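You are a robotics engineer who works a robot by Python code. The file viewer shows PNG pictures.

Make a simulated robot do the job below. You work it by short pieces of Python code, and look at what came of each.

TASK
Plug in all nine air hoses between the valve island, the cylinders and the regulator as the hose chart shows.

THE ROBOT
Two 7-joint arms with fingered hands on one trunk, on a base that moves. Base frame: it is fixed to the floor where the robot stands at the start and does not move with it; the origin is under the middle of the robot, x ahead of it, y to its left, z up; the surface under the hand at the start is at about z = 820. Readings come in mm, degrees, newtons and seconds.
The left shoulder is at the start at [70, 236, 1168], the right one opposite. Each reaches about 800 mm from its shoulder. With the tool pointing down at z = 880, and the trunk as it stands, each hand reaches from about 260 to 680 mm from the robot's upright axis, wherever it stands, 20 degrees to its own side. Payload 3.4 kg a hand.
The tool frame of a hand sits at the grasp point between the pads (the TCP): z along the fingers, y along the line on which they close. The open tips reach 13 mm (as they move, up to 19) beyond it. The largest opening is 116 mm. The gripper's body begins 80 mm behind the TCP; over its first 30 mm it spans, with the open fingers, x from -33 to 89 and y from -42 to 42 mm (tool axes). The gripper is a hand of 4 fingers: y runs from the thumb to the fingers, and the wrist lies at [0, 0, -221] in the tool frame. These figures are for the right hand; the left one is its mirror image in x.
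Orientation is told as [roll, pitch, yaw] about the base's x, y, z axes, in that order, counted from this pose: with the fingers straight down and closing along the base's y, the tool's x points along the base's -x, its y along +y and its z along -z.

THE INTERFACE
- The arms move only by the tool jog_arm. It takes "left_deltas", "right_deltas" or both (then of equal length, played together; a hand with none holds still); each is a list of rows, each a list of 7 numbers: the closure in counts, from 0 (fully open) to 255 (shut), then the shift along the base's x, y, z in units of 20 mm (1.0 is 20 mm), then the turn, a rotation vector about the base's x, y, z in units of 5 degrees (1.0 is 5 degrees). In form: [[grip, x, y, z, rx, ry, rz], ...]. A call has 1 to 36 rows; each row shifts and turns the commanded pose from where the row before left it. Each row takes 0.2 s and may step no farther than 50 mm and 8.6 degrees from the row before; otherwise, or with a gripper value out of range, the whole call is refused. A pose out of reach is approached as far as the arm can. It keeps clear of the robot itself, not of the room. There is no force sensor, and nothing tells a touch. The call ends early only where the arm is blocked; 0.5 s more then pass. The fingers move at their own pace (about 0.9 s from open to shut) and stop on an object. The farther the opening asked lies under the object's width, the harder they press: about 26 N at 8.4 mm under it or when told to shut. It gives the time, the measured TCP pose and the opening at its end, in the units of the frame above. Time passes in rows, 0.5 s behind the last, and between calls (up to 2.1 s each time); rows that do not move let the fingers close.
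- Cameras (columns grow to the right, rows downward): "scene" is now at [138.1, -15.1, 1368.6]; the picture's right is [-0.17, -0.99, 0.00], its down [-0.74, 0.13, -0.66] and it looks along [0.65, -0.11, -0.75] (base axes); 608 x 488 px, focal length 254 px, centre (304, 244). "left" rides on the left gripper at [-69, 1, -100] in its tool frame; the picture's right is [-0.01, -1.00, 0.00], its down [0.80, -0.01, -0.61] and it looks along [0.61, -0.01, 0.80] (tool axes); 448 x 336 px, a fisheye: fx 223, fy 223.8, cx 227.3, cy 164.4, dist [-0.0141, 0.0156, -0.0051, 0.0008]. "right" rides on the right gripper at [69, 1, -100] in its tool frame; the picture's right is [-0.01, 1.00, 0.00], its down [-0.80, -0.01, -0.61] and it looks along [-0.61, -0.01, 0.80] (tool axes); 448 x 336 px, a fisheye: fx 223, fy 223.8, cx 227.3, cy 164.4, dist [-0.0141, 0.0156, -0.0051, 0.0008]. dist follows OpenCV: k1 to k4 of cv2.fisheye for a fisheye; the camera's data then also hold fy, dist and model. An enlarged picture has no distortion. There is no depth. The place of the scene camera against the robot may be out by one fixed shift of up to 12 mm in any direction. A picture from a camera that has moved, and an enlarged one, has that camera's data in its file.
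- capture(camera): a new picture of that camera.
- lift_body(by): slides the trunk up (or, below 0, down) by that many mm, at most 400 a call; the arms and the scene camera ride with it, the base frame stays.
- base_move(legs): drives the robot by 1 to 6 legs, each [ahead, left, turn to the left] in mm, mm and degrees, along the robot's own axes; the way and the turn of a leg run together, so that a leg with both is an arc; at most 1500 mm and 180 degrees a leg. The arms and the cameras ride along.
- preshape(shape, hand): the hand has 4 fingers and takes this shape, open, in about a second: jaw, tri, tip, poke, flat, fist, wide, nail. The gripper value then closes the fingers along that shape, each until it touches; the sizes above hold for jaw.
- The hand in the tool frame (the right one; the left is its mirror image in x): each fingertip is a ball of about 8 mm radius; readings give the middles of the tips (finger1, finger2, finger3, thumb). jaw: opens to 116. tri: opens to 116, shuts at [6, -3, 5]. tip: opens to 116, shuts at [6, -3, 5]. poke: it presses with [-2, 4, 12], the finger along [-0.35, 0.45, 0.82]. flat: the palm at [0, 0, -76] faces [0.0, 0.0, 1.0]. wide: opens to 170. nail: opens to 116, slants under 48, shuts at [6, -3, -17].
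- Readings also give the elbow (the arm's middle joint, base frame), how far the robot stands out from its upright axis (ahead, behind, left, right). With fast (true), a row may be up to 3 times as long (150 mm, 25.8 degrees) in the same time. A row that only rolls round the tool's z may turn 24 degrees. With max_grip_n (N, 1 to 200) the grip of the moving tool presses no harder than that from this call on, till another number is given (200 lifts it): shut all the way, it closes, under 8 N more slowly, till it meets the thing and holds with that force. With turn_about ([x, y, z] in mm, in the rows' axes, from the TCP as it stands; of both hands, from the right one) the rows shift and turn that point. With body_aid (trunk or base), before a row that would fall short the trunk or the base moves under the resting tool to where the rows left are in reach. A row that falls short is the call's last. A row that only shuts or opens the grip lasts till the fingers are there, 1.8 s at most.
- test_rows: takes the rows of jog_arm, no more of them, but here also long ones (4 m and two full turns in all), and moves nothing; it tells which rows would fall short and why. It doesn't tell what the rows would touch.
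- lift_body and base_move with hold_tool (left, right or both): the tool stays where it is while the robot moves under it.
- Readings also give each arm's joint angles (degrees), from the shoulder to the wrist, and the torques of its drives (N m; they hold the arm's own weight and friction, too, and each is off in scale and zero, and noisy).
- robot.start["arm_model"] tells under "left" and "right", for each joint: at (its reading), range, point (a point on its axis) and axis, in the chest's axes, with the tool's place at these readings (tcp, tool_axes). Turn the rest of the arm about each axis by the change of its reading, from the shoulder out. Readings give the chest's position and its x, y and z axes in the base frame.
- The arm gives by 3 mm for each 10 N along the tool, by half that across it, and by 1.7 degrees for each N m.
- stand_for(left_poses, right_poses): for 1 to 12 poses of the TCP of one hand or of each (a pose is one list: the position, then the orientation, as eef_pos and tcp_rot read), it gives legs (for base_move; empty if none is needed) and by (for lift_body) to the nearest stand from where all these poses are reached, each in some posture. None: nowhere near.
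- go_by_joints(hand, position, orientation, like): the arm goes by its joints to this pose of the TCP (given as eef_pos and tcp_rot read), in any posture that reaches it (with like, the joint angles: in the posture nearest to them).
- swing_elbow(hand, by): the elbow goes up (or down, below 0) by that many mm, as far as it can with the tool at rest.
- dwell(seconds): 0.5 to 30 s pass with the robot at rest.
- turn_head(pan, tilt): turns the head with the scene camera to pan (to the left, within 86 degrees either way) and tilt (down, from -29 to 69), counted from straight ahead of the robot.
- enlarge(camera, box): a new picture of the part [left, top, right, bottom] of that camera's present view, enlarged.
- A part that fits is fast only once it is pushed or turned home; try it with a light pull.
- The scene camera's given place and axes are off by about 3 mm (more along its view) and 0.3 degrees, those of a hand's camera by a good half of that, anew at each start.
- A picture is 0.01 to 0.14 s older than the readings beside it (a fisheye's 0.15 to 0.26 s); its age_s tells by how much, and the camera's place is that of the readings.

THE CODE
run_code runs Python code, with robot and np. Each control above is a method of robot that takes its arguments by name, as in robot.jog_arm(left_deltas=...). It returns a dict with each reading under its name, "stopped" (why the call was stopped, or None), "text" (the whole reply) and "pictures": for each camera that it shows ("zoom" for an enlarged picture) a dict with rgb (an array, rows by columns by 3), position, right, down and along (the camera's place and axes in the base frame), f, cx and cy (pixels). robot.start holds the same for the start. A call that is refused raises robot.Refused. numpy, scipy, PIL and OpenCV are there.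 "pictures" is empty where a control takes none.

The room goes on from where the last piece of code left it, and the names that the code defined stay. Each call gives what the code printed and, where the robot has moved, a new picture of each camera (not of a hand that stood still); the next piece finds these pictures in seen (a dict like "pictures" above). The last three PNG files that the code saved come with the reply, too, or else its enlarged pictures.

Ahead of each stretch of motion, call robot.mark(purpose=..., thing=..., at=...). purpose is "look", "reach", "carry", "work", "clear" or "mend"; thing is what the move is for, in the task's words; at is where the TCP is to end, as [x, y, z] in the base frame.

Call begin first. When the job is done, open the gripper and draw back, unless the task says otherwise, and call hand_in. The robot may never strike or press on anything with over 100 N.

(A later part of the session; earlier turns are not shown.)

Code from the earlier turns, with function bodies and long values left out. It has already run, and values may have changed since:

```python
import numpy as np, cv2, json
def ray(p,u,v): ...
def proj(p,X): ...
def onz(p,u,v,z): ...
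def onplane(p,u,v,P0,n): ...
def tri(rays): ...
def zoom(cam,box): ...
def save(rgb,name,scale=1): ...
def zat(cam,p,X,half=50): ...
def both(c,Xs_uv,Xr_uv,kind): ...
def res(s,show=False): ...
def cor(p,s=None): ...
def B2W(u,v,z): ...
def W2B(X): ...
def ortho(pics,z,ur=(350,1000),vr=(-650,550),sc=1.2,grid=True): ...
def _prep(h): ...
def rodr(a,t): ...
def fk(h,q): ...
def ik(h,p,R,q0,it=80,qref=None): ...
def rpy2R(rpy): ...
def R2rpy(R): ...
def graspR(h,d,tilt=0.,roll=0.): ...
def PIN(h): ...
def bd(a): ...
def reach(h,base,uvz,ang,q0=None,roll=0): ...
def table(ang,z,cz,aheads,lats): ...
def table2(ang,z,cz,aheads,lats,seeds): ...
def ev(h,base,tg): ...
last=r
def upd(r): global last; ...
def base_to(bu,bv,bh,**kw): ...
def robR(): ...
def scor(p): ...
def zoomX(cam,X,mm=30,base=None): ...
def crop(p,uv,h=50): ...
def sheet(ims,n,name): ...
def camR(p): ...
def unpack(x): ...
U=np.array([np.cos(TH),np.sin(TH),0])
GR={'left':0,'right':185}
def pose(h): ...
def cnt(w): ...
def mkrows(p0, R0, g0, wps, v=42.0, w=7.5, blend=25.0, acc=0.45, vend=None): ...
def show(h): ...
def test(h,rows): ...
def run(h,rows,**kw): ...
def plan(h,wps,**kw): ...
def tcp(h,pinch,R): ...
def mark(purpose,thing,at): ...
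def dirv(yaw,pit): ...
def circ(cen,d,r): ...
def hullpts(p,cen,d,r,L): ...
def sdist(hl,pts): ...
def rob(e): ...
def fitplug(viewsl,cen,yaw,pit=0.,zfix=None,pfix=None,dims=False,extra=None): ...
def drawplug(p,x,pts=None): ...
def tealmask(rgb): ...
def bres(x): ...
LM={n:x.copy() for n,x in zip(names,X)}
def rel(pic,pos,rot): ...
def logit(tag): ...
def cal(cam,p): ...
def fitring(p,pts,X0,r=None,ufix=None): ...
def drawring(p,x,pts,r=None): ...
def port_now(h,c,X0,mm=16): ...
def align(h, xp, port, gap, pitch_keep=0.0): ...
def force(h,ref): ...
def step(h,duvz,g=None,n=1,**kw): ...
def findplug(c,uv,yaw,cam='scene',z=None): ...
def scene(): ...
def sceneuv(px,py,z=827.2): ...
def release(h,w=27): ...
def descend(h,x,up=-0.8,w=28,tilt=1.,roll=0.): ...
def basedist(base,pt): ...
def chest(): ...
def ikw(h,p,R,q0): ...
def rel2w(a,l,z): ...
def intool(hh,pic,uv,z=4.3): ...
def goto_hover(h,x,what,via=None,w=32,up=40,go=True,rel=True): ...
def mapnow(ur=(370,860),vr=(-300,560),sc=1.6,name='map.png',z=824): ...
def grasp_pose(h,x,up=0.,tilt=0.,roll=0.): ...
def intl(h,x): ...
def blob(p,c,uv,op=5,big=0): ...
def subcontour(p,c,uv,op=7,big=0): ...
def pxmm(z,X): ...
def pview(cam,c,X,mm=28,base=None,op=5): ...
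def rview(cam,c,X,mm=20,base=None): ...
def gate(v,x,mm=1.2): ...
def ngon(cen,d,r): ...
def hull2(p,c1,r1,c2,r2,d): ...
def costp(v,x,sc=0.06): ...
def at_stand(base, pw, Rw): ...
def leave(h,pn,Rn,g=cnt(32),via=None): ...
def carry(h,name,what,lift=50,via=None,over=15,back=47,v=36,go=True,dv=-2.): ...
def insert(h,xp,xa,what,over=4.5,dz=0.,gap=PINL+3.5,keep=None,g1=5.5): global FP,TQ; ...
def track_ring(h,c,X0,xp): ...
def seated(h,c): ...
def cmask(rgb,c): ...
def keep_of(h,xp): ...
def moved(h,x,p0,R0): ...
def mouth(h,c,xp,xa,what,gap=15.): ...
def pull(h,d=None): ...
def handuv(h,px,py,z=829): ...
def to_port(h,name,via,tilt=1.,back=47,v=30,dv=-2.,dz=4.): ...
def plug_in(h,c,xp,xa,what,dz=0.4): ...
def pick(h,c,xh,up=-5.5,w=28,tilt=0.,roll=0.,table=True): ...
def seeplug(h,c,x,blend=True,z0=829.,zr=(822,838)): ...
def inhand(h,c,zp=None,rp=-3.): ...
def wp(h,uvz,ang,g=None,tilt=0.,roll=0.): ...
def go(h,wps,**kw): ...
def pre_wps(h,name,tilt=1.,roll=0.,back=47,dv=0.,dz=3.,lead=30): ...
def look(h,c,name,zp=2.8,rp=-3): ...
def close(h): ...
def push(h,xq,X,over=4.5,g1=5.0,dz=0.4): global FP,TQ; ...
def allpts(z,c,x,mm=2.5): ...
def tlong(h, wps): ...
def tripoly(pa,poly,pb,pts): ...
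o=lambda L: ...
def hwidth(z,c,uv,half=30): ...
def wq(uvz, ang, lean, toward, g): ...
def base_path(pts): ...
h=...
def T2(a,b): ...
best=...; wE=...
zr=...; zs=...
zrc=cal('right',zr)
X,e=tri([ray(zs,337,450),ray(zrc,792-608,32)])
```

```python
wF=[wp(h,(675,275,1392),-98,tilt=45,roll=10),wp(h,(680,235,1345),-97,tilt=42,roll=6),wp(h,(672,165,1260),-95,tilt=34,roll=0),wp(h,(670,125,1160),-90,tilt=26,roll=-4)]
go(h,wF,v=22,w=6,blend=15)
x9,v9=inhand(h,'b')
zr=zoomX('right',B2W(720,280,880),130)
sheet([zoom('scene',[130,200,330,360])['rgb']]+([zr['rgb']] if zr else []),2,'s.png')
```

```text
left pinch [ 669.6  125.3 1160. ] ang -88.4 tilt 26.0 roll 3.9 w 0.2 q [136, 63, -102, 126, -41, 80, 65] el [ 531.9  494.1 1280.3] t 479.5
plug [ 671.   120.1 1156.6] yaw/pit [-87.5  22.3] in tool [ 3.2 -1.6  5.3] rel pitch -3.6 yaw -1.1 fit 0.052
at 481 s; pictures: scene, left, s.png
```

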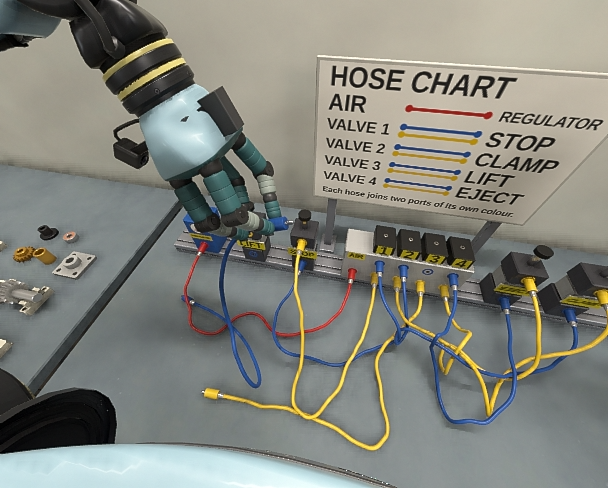

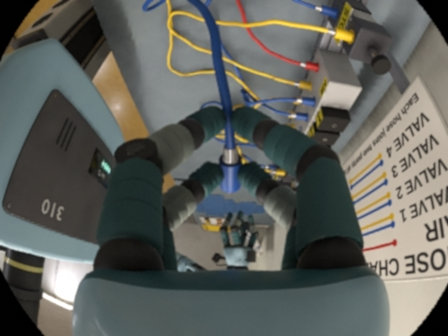

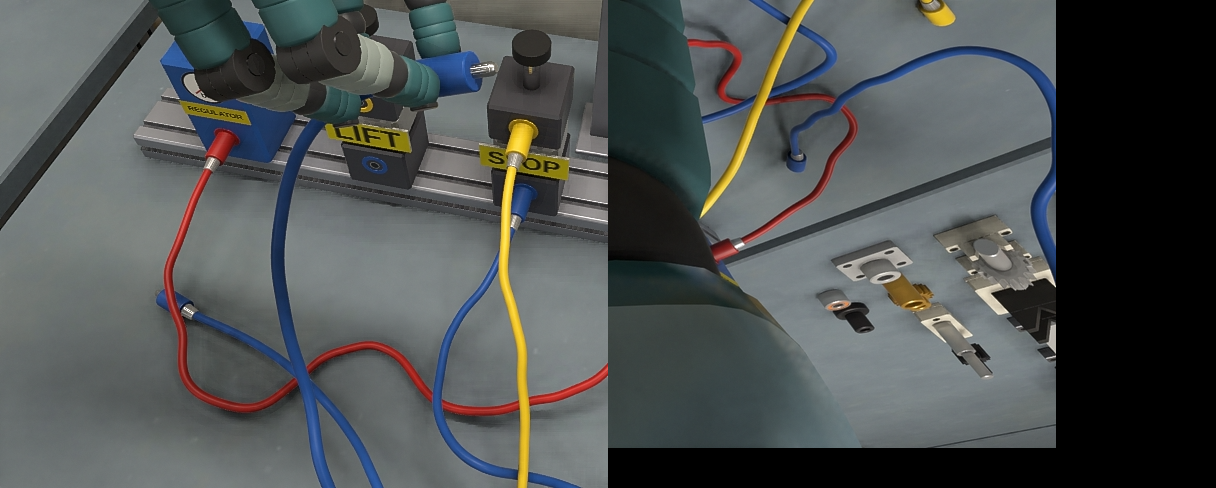

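```python
x9,v9=inhand(h,'b');print(last['left_fingertips'])
zr=zoomX('right',x9[:3],25)
sheet([drawplug(v9[0],x9,v9[1]),zoom(h,[170,90,290,210])['rgb']]+([zr['rgb']] if zr else []),3,'s.png')
```

```text
plug [ 671.   119.9 1156.5] yaw/pit [-87.4  22.5] in tool [ 3.3 -1.6  5.4] rel pitch -3.5 yaw -1.1 fit 0.05
[[-19.2, 8.5, 6.4], [18.9, 9.6, 4.5], [20.1, -12.4, 4.7], [-19.4, -9.0, 5.6]]
at 481 s; pictures: s.png
```

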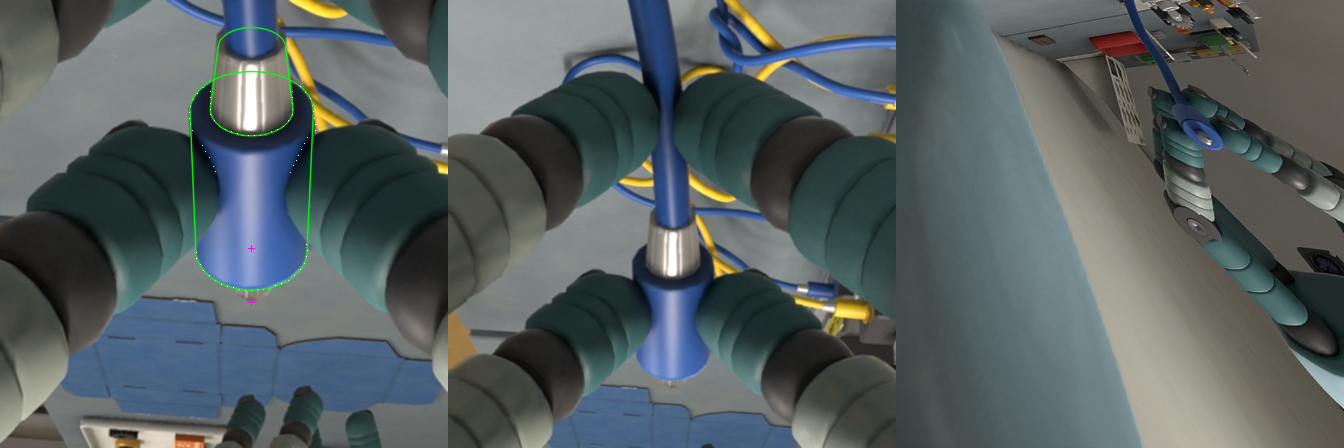

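```python
mark('carry','blue hose, first plug to valve 3',B2W(490,-255,833))
base_path([(190,-230,0)]);show(h)
for ang in(-78,-90):
    wG=[wp(h,(502,-205,1030),(ang-88)/2,tilt=20),wp(h,(493,-260,885),ang,tilt=8),wp(h,(490,-270,835),ang,tilt=0)]
    rows=plan(h,wG,v=34,w=7);t=test(h,rows);print(t.split('\n')[0][:200])
    if t.startswith('every'): run(h,rows);break
zs=zoom('scene',[20,150,300,375]);sheet([zoom(h,[170,90,290,210])['rgb'],zs['rgb']],2,'s.png')
x9,v9=inhand(h,'b')
```

```text
base [ 193.2 -232.8] 0.1 None
left pinch [ 507.8 -138.2 1160.1] ang -88.5 tilt 26.0 roll 3.7 w 0.2 q [136, 63, -102, 126, -41, 80, 65] el [ 373.   237.3 1274.4] t 483.6
every row is in reach
left pinch [ 490.8 -268.   838.1] ang -77.9 tilt 0.4 roll 0.3 w 0.2 q [111, 1, -125, 116, -84, 50, 118] el [ 524.4  -13.8 1255.6] t 487.1
plug [ 475.4 -245.9  863.3] yaw/pit [-86.5 -36.4] in tool [-24.7  10.6 -25.3] rel pitch -36.9 yaw 6.7 fit 0.059
at 487 s; pictures: scene, right, left, s.png
```

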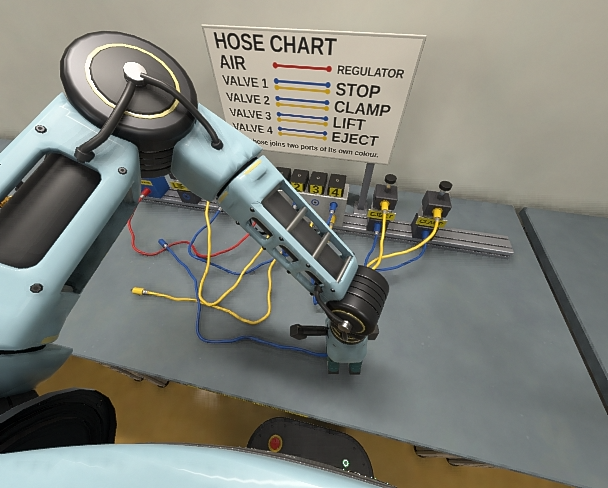

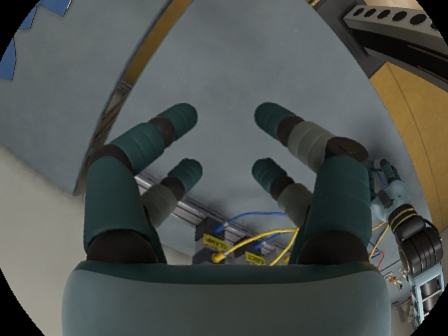

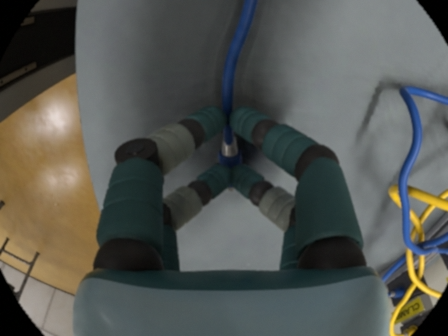

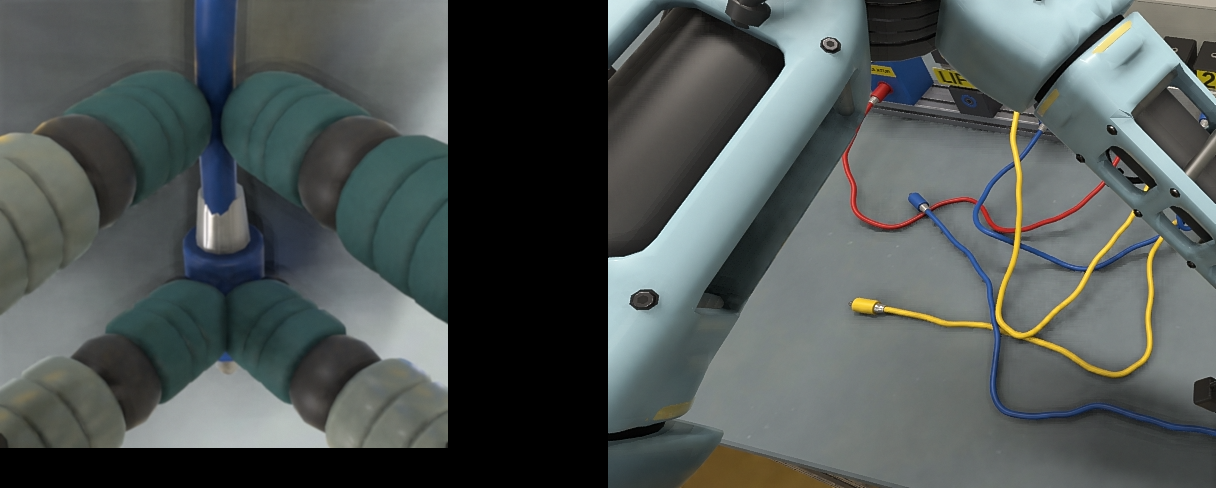

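```python
GC=cnt(4.0);p,R=pose(h);mark('mend','blue hose for valve 3, plug crept out of the pinch',p-[0,0,10])
run(h,[[cnt(28),0,0,0,0,0,0],[cnt(28),0,0,0.4,0,0,0]])
X0=handuv(h,229,168,830);print(W2B(X0))
save(zoom(h,[150,60,310,220])['rgb'],'g.png')
```

```text
left pinch [ 492.3 -269.   842. ] ang -78.1 tilt 0.1 roll 0.2 w 29.7 q [112, 1, -125, 117, -83, 50, 118] el [ 523.9   -8.2 1259.1] t 489.4
[ 493.8 -273.2  830. ]
at 489 s; pictures: scene, left, g.png
```

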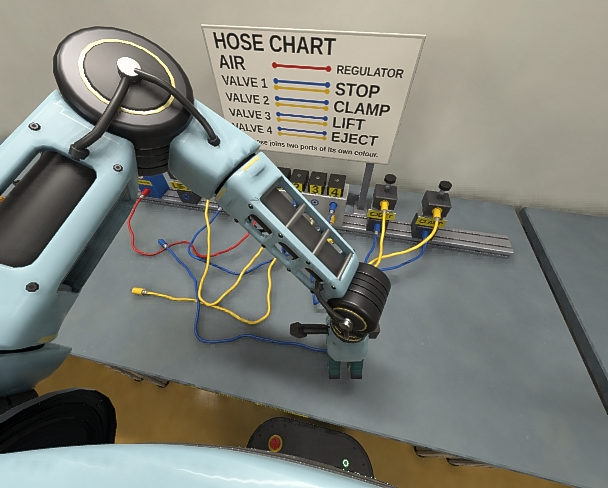

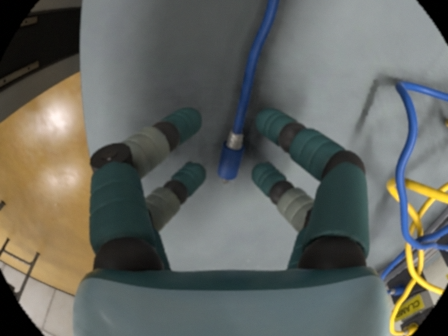

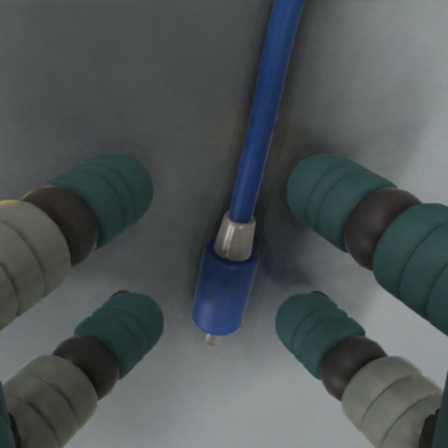

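```python
xh,vh=seeplug(h,'b',np.r_[handuv(h,230,162,830),-90,0])
pl_,Rl=grasp_pose(h,xh,-7)
wC=[wp(h,(496,-268,850),xh[3]+2,tilt=3),wp(h,(540,-250,920),-68,tilt=10),wp(h,(630,-190,965),-32,tilt=12,roll=-5),wp(h,(705,-142,955),-8,tilt=9,roll=-8)]+pre_wps(h,'V3b',6,-8,dv=0,dz=4,lead=22)
rows=plan(h,[(pl_,Rl,GC)]+wC,v=26,w=7);print(len(rows),test(h,rows).split('\n')[0][:300])
sheet([drawplug(vh[0],xh,vh[1])],1,'s.png')
```

```text
hand sees [ 493.3 -266.3  829.9] [-87.6  -0.7] fit 0.025
  blended [ 493.4 -266.6  829.5] [-87.7  -0.3]
19 every row is in reach
at 489 s; pictures: scene, s.png
```

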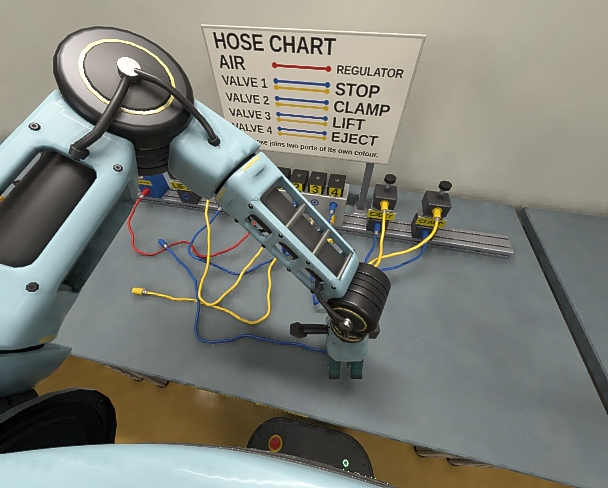

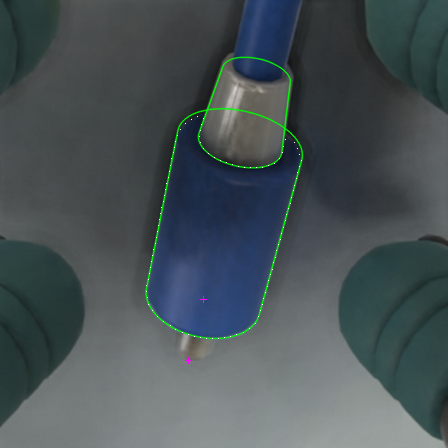

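```python
def pick2(h,c,xh,w=27,Ft=14.5,low=False):
    tq=last[h+'_joint torques'];xg=xh.copy();xg[2]=829.;pg,Rg=grasp_pose(h,xg,-7.0,-0.4)
    run(h,plan(h,[(pg+[0,0,11 if low else 15],Rg,cnt(w+1)),(pg,Rg,cnt(w))],v=18,w=6,blend=6));F=force(h,tq);print('contact',F)
    if abs(-F[2]-Ft)>2.5: step(h,(0,0,float(np.clip((-F[2]-Ft)/3.2,-3.5,2))));print('contact',force(h,tq))
    x9,v9=inhand(h,c);t=intl(h,x9)
    if not(1.0<t[0]<7.5 and abs(t[1])<3.2 and t[2]<0.8):
        print('NOT READY');sheet([drawplug(v9[0],x9,v9[1])],1,'s.png');return False
    close(h);x9,v9=inhand(h,c);print(last[h+'_fingertips']);sheet([drawplug(v9[0],x9,v9[1]),zoom(h,[160,70,300,210])['rgb']],2,'s.png');return True
ok=pick2(h,'b',xh,low=True)
```

```text
left pinch [ 493.3 -262.8  828.6] ang -87.8 tilt -0.5 roll -0.4 w 27.2 q [110, 1, -127, 116, -85, 50, 109] el [ 526.3  -14.5 1254.3] t 491.0
contact [-1.7  0.8 -9.3]
left pinch [ 493.1 -262.9  828.7] ang -87.8 tilt -0.3 roll -0.1 w 27.5 q [110, 1, -127, 116, -85, 50, 108] el [ 527.1  -11.7 1252.6] t 491.9
contact [  0.1  -2.7 -16.9]
plug [ 492.8 -267.8  829.8] yaw/pit [-87.6   0.3] in tool [ 4.9  0.5 -1.1] rel pitch 0.6 yaw -0.2 fit 0.033
left pinch [ 489.1 -263.4  828.3] ang -88.2 tilt 0.1 roll 0.4 w 13.6 q [110, 2, -127, 116, -85, 50, 108] el [ 530.2  -10.5 1248.9] t 493.0
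plug [ 486.3 -267.8  830.3] yaw/pit [-93.   0.] in tool [ 4.2  3.  -1.9] rel pitch -0.1 yaw 4.8 fit 0.043
[[-20.3, 6.2, 2.4], [18.7, 14.4, 4.5], [18.9, -9.3, 3.7], [-18.6, -10.6, 2.4]]
at 495 s; pictures: scene, left, s.png
```

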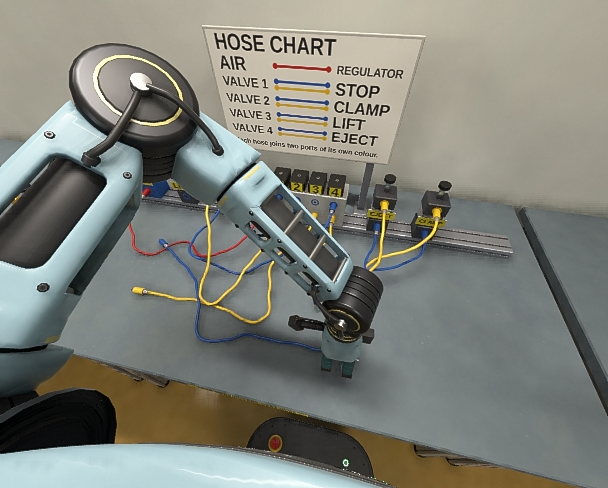

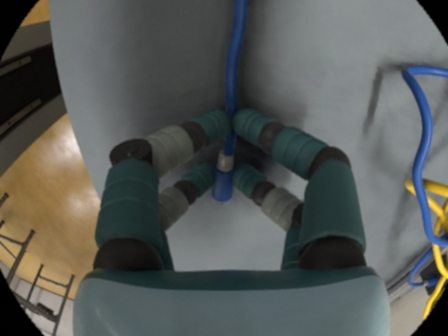

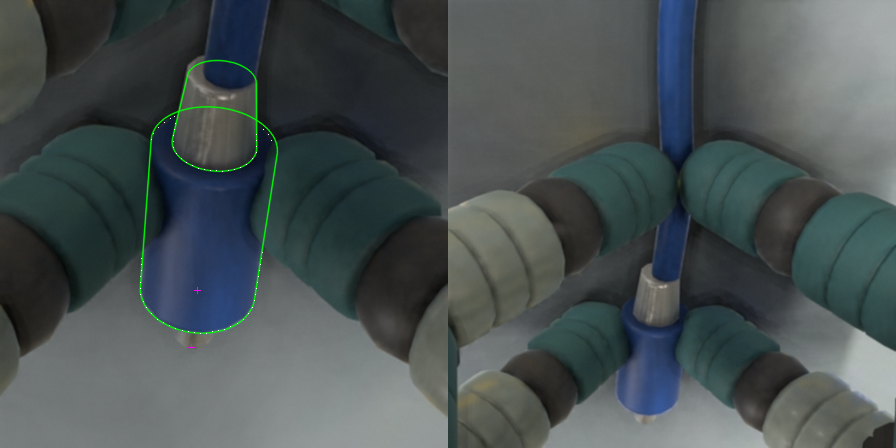

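```python
mark('carry','blue hose, first plug to valve 3',tcp(h,LM['V3b']-16*U,graspR(h,U,4)))
wC=[wp(h,(492,-264,850),-87,tilt=3),wp(h,(540,-250,925),-68,tilt=10),wp(h,(630,-190,970),-30,tilt=12,roll=-4),wp(h,(705,-140,960),-4,tilt=9,roll=-4)]+pre_wps(h,'V3b',5,-4,dv=0,dz=4,lead=22)
go(h,wC,v=26,w=7)
xp,xa=look(h,'b','V3b',1.5,0);print(last['left_fingertips'])
```

```text
left pinch [ 776.  -134.2  921.6] ang 0.6 tilt 4.2 roll 3.4 w 12.5 q [111, 17, -128, 76, -62, 62, 136] el [ 523.6   66.9 1252.8] t 500.2
plug [ 782.6 -135.5  919.6] yaw/pit [-2.6  4.5] in tool [6.5 1.2 2.5] rel pitch 0.1 yaw 3.3 fit 0.046
  blended [ 782.1 -135.4  920.2] [-2.7  4. ] [6.  1.1 2. ]
port [ 817.2 -136.4  926.8] fit 0.048
   off map [-4.3 -0.7  4.5]
[[-20.3, 6.2, 2.4], [19.5, 12.4, 3.8], [18.8, -11.6, 3.5], [-18.6, -10.6, 2.4]]
at 500 s; pictures: scene, left, s.png
```

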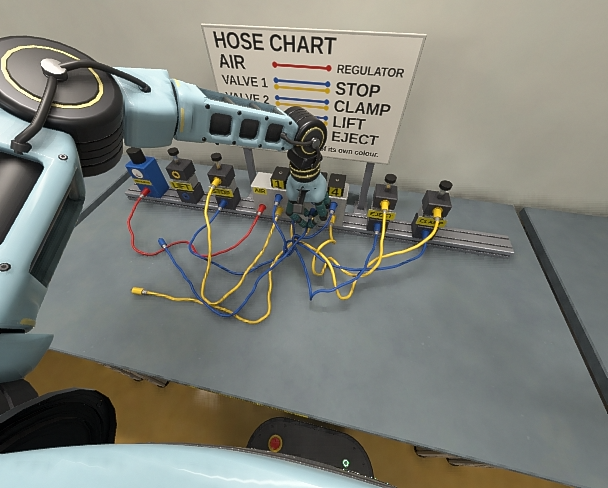

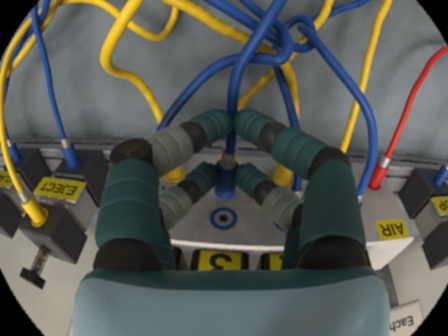

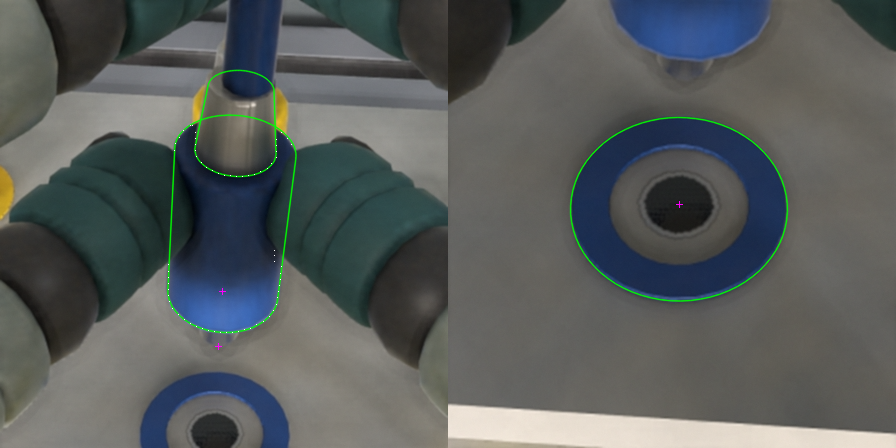

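```python
ok=plug_in(h,'b',xp,xa,'blue hose into valve 3',dz=0.0)
```

```text
left pinch [ 784.9 -136.   925.7] ang 3.3 tilt 1.3 roll 3.3 w 12.5 q [109, 15, -126, 68, -58, 67, 135] el [ 527.1   52.1 1242.8] t 501.4
ring [ 818.3 -136.   925.1] fit 0.028 165
front minus ring [-15.6  -0.9  -0.9] [-0.   1.1]
left pinch [ 792.9 -135.2  927.7] ang 3.3 tilt 1.2 roll 3.3 w 12.5 q [107, 13, -126, 63, -58, 68, 132] el [ 527.3   47.  1238.4] t 502.5
corr [15.6  0.9  0.7] entry force [ 8.5  0.1 -0.8]
left pinch [ 800.9 -136.1  929.1] ang 3.2 tilt 0.9 roll 3.3 w 12.4 q [106, 12, -125, 59, -57, 70, 130] el [ 531.2   37.9 1232.2] t 503.6
force [17.4 -0.8 -1.8]
at 504 s; pictures: scene, left, s.png
```

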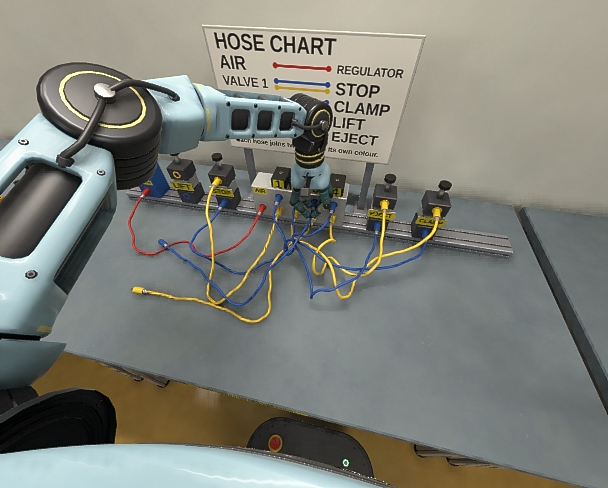

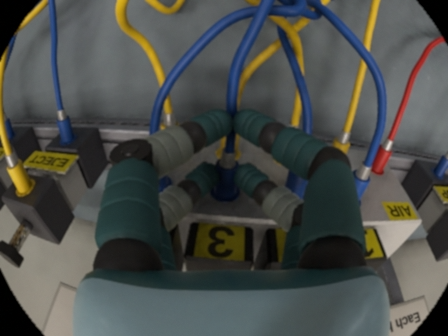

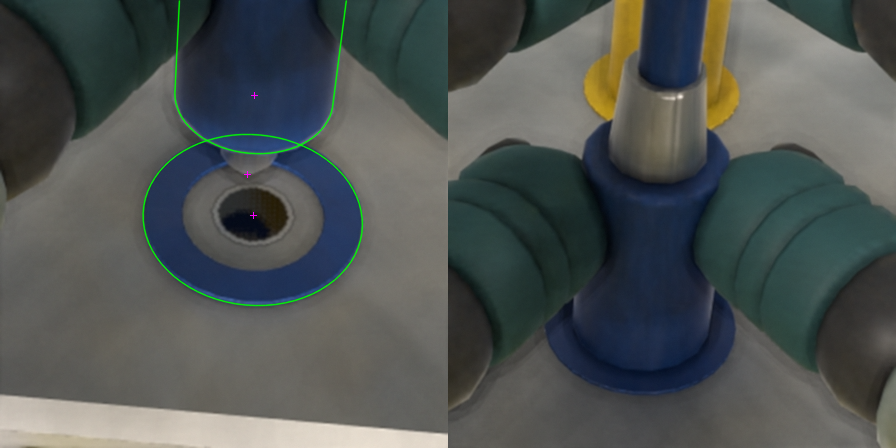

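```python
zB=pull(h,9.5)
zs=zoom('scene',[105,205,225,301]);sheet([zB['rgb'],zs['rgb']],2,'s.png')
_=mapnow(ur=(450,880),vr=(-200,450),sc=1.8)
```

```text
left pinch [ 800.1 -135.1  928. ] ang 3.4 tilt 1.4 roll 3.3 w 12.4 q [107, 13, -126, 63, -58, 68, 132] el [ 530.3   45.  1233.3] t 504.5
pulled 9.5 force [-5.1  1.6 -0.6]
at 504 s; pictures: scene, right, s.png, map.png
```

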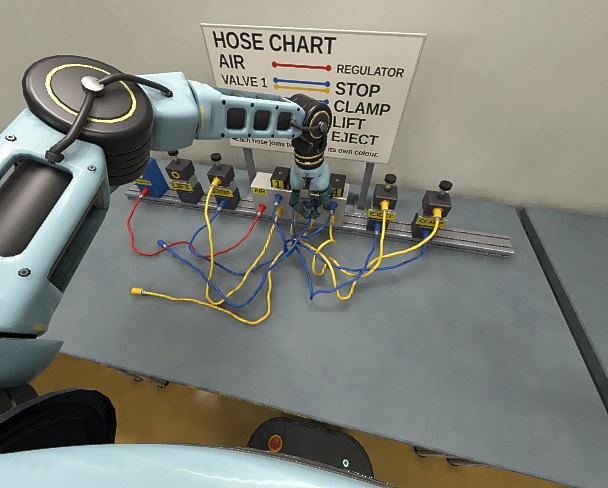

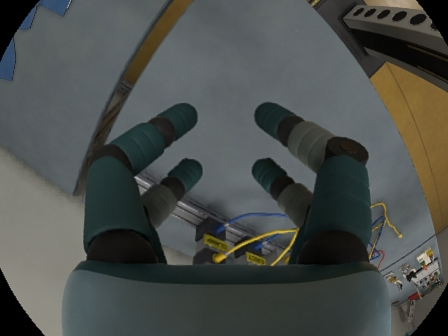

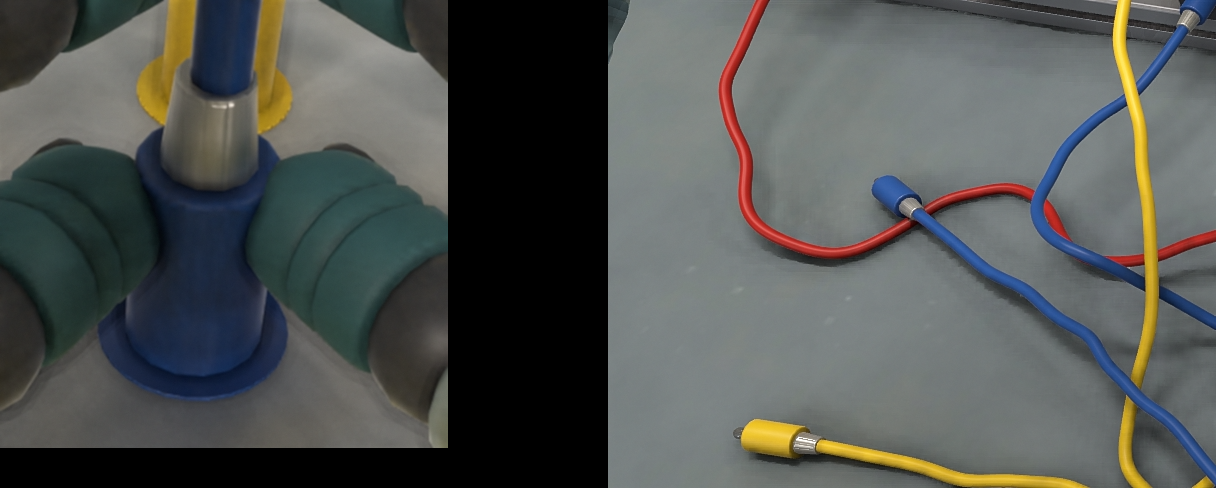

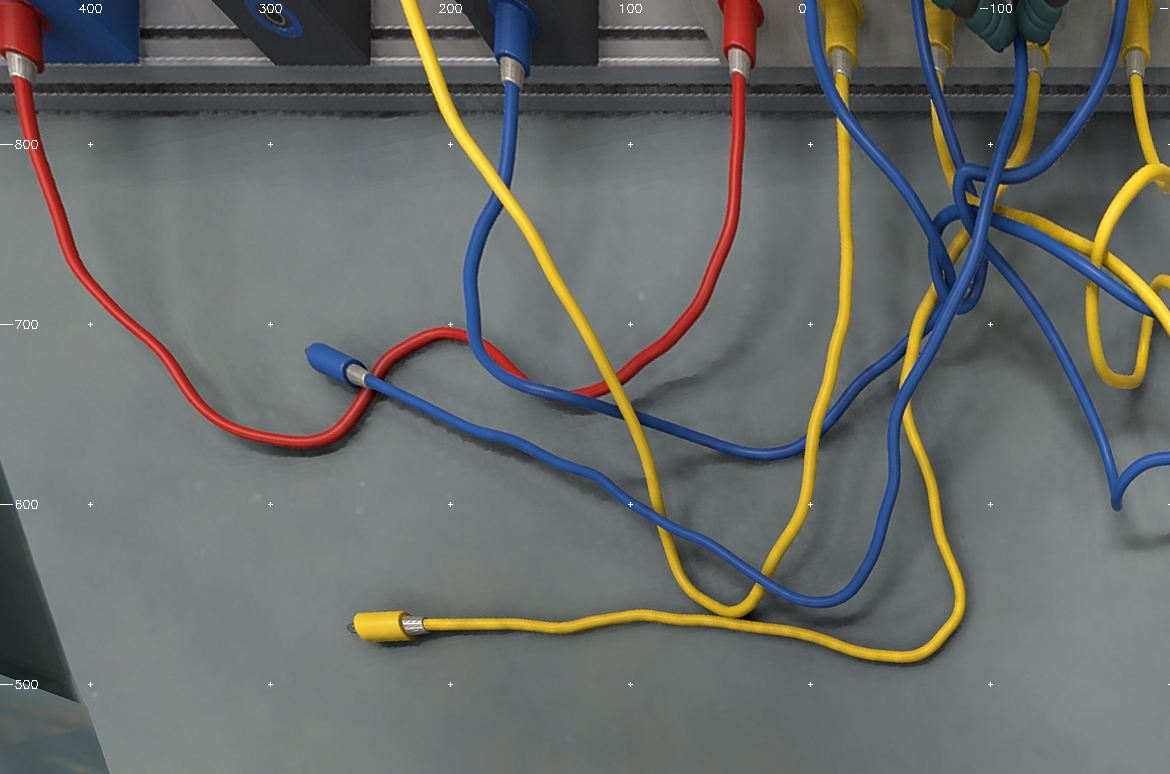

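```python
p,R=pose('left');Rn=graspR('left',bd(-45));pn=rel2w(380,400,1075)
g0=GR['left'];GR['left']=cnt(27)
wL=[(p-30*R[:,2]-12*U,R,cnt(27)),wp('left',(715,-110,1020),-5,cnt(29)),(pn,Rn,cnt(32))]
t=test('left',plan('left',wL));print(t.split('\n')[0][:200]);GR['left']=g0
print(ev('right',(190,215,14,1170),[((680,266,830),62),((810,249,877),0),((774,249,877),0),((533,237,828),90),((810,249,952),0),((720,255,955),5)]))
if t.startswith('every'):
    h='left';release(h);mark('clear','blue hose in valve 3',pn);go(h,wL)
    h='right';mark('reach','blue hose for LIFT, second plug',B2W(670,250,830))
    base_path([(190,215,14)]);show(h)
    zs=cal('scene',zoomX('scene',B2W(680,266,830),30));sheet([zs['rgb']],1,'s.png')
```

```text
every row is in reach
[39, 24, 16, 19, 24, 11]
left pinch [ 797.2 -135.3  927.9] ang 3.5 tilt 1.2 roll 3.3 w 27.3 q [107, 13, -126, 63, -58, 68, 132] el [ 526.    47.1 1232.5] t 505.6
left pinch [ 586.6  156.2 1069.4] ang -45.1 tilt 0.1 roll 0.1 w 30.5 q [140, 86, -119, 112, -79, 108, 72] el [ 302.   277.3 1196.4] t 509.2
base [189.2 228.2] 14.2 None
right pinch [ 632.1  -57.4 1069.2] ang 53.9 tilt -0.2 roll 0.1 w 30.0 q [79, 92, -55, 120, -77, 111, 80] el [ 395.9 -249.8 1185.7] t 512.2
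at 512 s; pictures: scene, right, left, s.png
```

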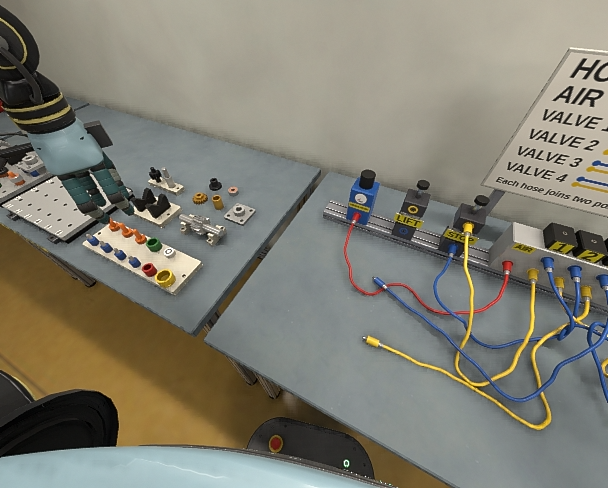

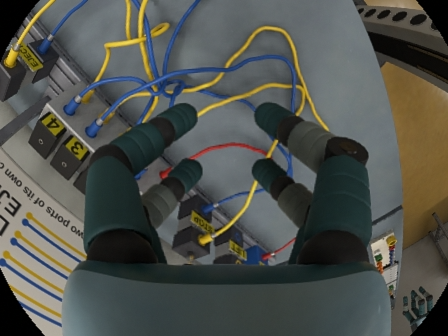

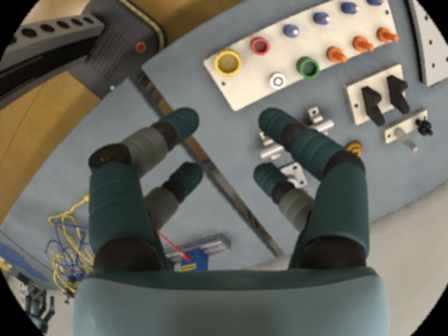

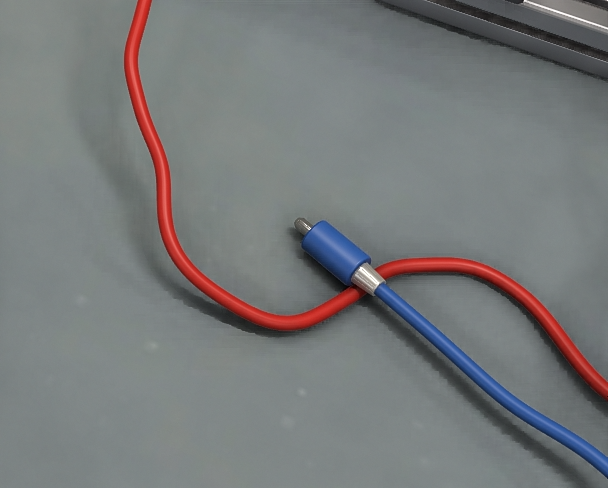

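```python
xb,vb=findplug('b',(680,264),62,z=829)
pg,Rg=grasp_pose(h,xb,40,0);pl_,Rl=grasp_pose(h,xb,-8)
wA=[wp(h,(640,150,985),60,cnt(29)),(pg+[0,0,30],Rg,cnt(28)),(pg,Rg,cnt(28))]
mark('reach','blue hose for LIFT, second plug',pl_);go(h,wA)
xh,vh=seeplug(h,'b',xb,z0=830)
sheet([drawplug(vh[0],xh,vh[1]),zoom(h,[130,40,330,240])['rgb']],2,'s.png')
```

```text
found [675.8 254.7 829. ] yaw 67.2 fit 0.053
right pinch [673.2 251.9 871.7] ang 67.3 tilt -0.0 roll 0.1 w 28.6 q [68, 34, -77, 99, -108, 93, 99] el [ 569.8  -57.9 1089. ] t 515.8
hand sees [675.  253.7 831.2] [63.6 -5.5] fit 0.035
  blended [675.2 254.1 830.6] [63.6 -5.1]
at 516 s; pictures: scene, right, s.png
```

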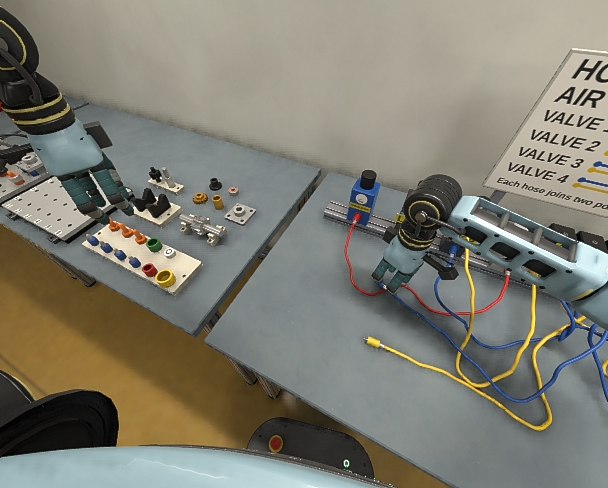

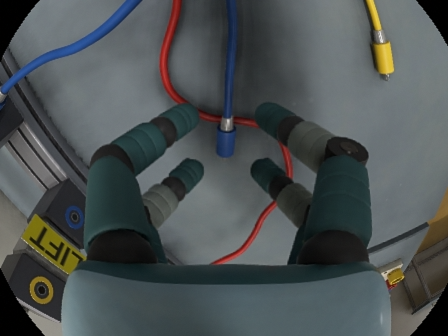

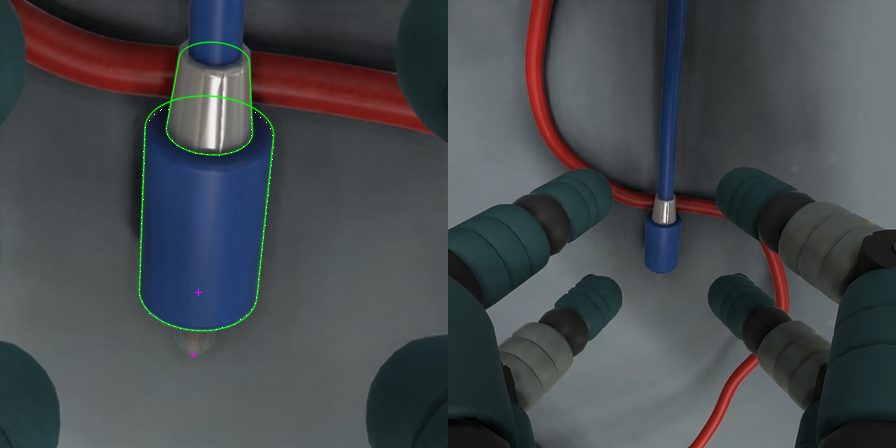

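```python
ok=pick2(h,'b',xh,w=25,Ft=12.5)
```

```text
right pinch [671.6 250.  829.2] ang 63.8 tilt -0.2 roll -0.2 w 25.2 q [64, 33, -79, 96, -112, 89, 102] el [ 561.4  -53.9 1071.1] t 517.2
contact [ -0.7  -0.7 -11. ]
plug [674.1 253.6 830.7] yaw/pit [63.4 -5. ] in tool [ 4.3 -0.8 -1.4] rel pitch -4.8 yaw -0.4 fit 0.053
right pinch [674.  249.6 826.2] ang 63.7 tilt -0.1 roll -0.7 w 16.6 q [64, 33, -79, 96, -112, 89, 102] el [ 561.4  -53.9 1071.8] t 518.1
plug [677.4 252.1 830.4] yaw/pit [62.4 -5.2] in tool [ 3.8 -2.  -4.2] rel pitch -5.1 yaw -1.3 fit 0.039
[[18.8, 7.6, 1.1], [-19.4, 10.6, 1.9], [-18.9, -13.7, 2.9], [18.5, -10.1, 2.8]]
at 518 s; pictures: scene, right, s.png
```

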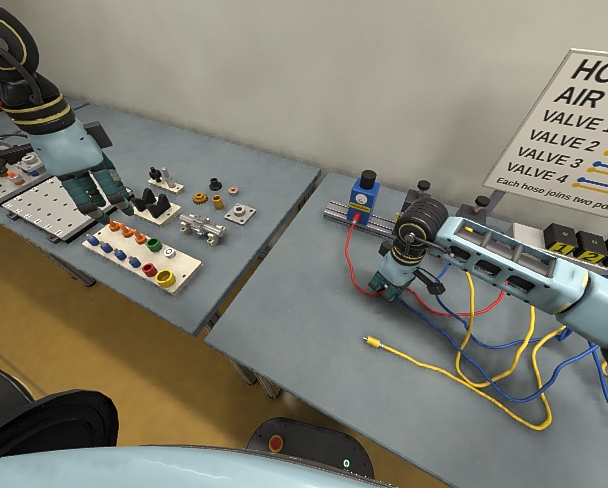

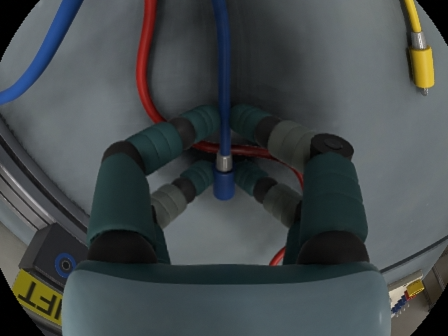

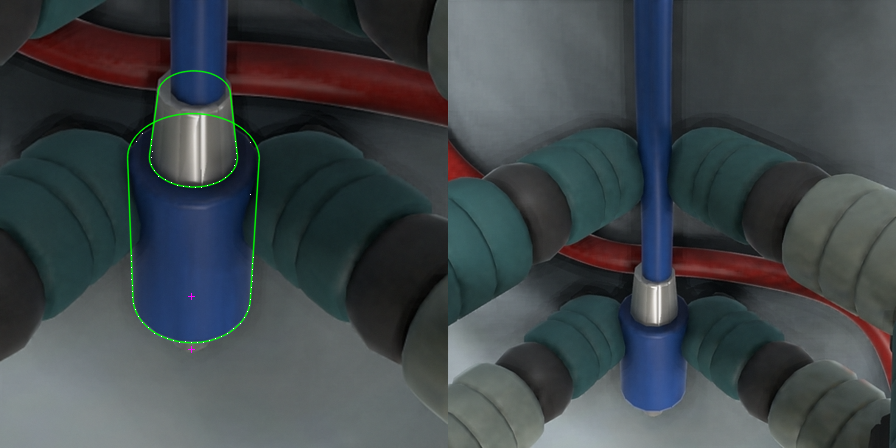

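```python
mark('carry','blue hose, second plug to LIFT',tcp(h,LM['LIFTb']-16*U,graspR(h,U,4)))
wC=[wp(h,(675,253,850),63,tilt=3),wp(h,(705,305,888),48,tilt=7),wp(h,(735,280,890),18,tilt=7,roll=4),wp(h,W2B(LM['LIFTb'])+[-47,-3,4],0,tilt=6,roll=6)]
go(h,wC,v=20,w=6)
xp,xa=look(h,'b','LIFTb',-1.0,-5);print(last['right_fingertips'])
```

```text
right pinch [773.  246.7 874.2] ang -0.7 tilt 5.3 roll 6.7 w 15.7 q [65, 30, -67, 84, -115, 88, 153] el [ 568.1  -38.7 1076.8] t 521.7
plug [776.5 244.8 877.9] yaw/pit [-1.2 -0.2] in tool [ 3.9 -1.4 -3.6] rel pitch -5.4 yaw -1.1 fit 0.037
  blended [778.  245.  876.7] [-1.2  0.8] [ 5.2 -1.5 -2.2]
port [820.4 243.5 875.8] fit 0.039
   off map [-0.9 -5.1  1.3]
[[18.7, 7.7, 1.6], [-18.9, 11.2, 1.9], [-18.9, -13.7, 2.9], [18.5, -10.1, 2.8]]
at 522 s; pictures: scene, right, s.png
```

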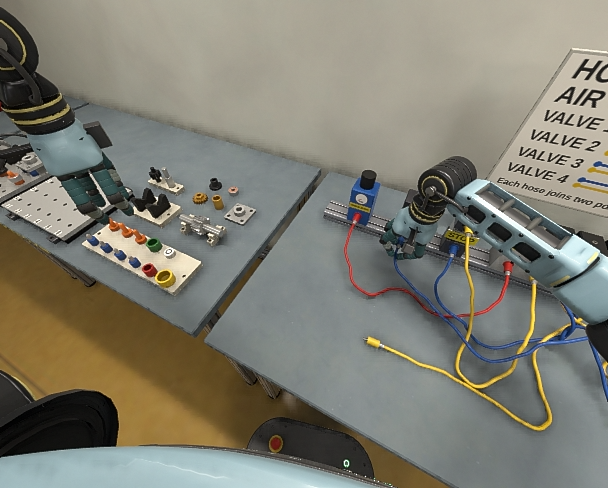

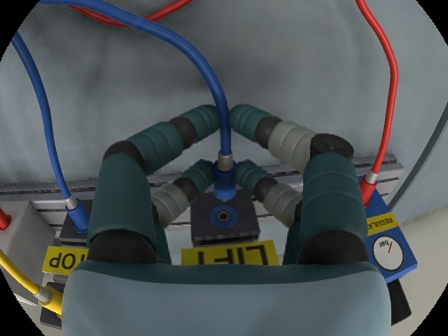

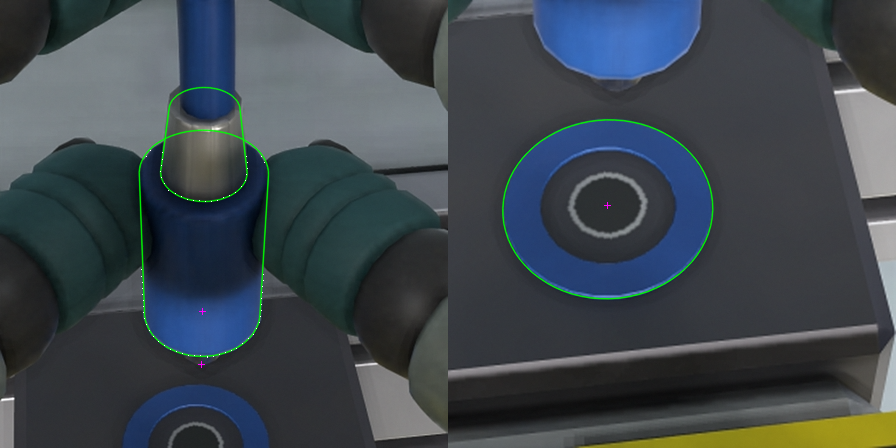

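```python
ok=plug_in(h,'b',xp,xa,'blue hose into LIFT',dz=0.0)
```

```text
right pinch [789.5 245.8 875. ] ang 0.5 tilt 4.9 roll 6.2 w 15.7 q [66, 28, -67, 78, -114, 88, 148] el [ 573.4  -28.7 1082.1] t 522.8
ring [821.8 244.6 877.8] fit 0.018 165
front minus ring [-15.5  -0.4  -0.3] [-0.1  0.4]
right pinch [797.8 246.3 876.9] ang 0.5 tilt 4.9 roll 6.2 w 16.0 q [67, 26, -67, 74, -114, 87, 146] el [ 572.   -20.3 1082.5] t 523.9
corr [15.5  0.4  0.3] entry force [ 8.6  0.9 -0.7]
right pinch [803.  245.9 876.9] ang 0.6 tilt 4.7 roll 6.2 w 16.0 q [68, 25, -67, 71, -114, 87, 144] el [ 576.   -14.4 1083.1] t 524.9
force [17.3  0.9 -1.1]
at 525 s; pictures: scene, right, s.png
```

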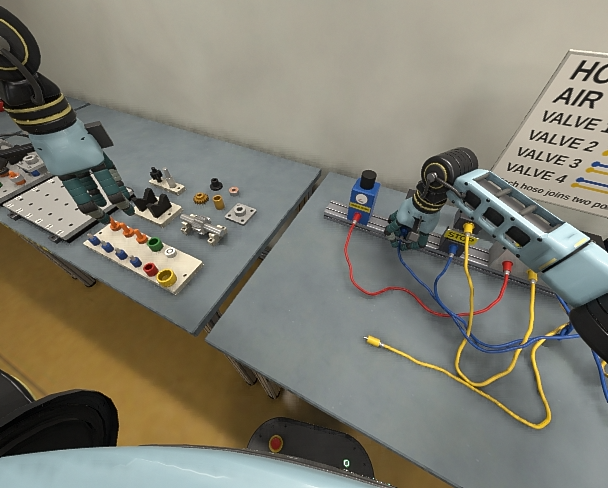

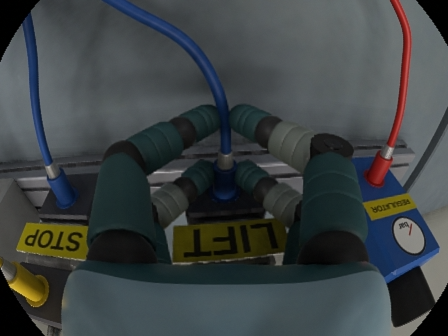

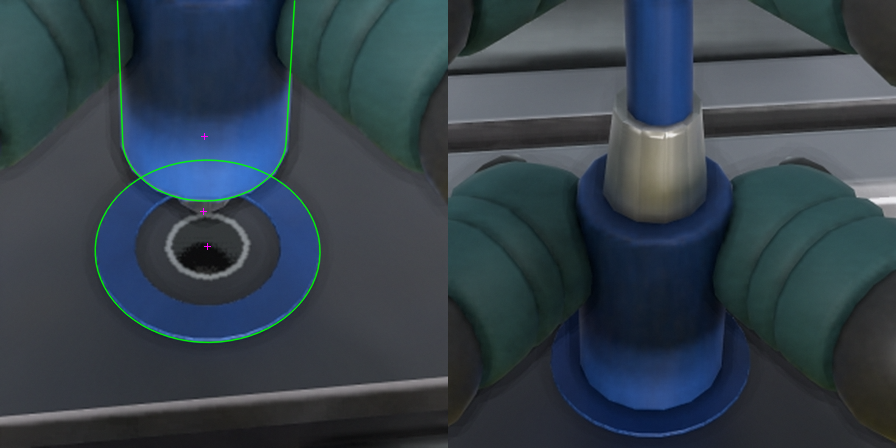

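```python
zB=pull(h,10.0)
xy,vy=findplug('y',(533,235),90)
sheet([zB['rgb'],drawplug(vy[0],xy,vy[1])],2,'s.png')
_=mapnow(ur=(450,880),vr=(-200,450),sc=1.8)
```

```text
right pinch [801.7 245.9 876.2] ang 0.4 tilt 5.1 roll 6.4 w 16.0 q [67, 26, -67, 74, -114, 87, 146] el [ 570.9  -21.3 1082.2] t 525.9
pulled 10.0 force [-5.4 -0.9 -1.4]
found [532.6 228.2 827.2] yaw 92.5 fit 0.1
at 526 s; pictures: scene, left, s.png, map.png
```

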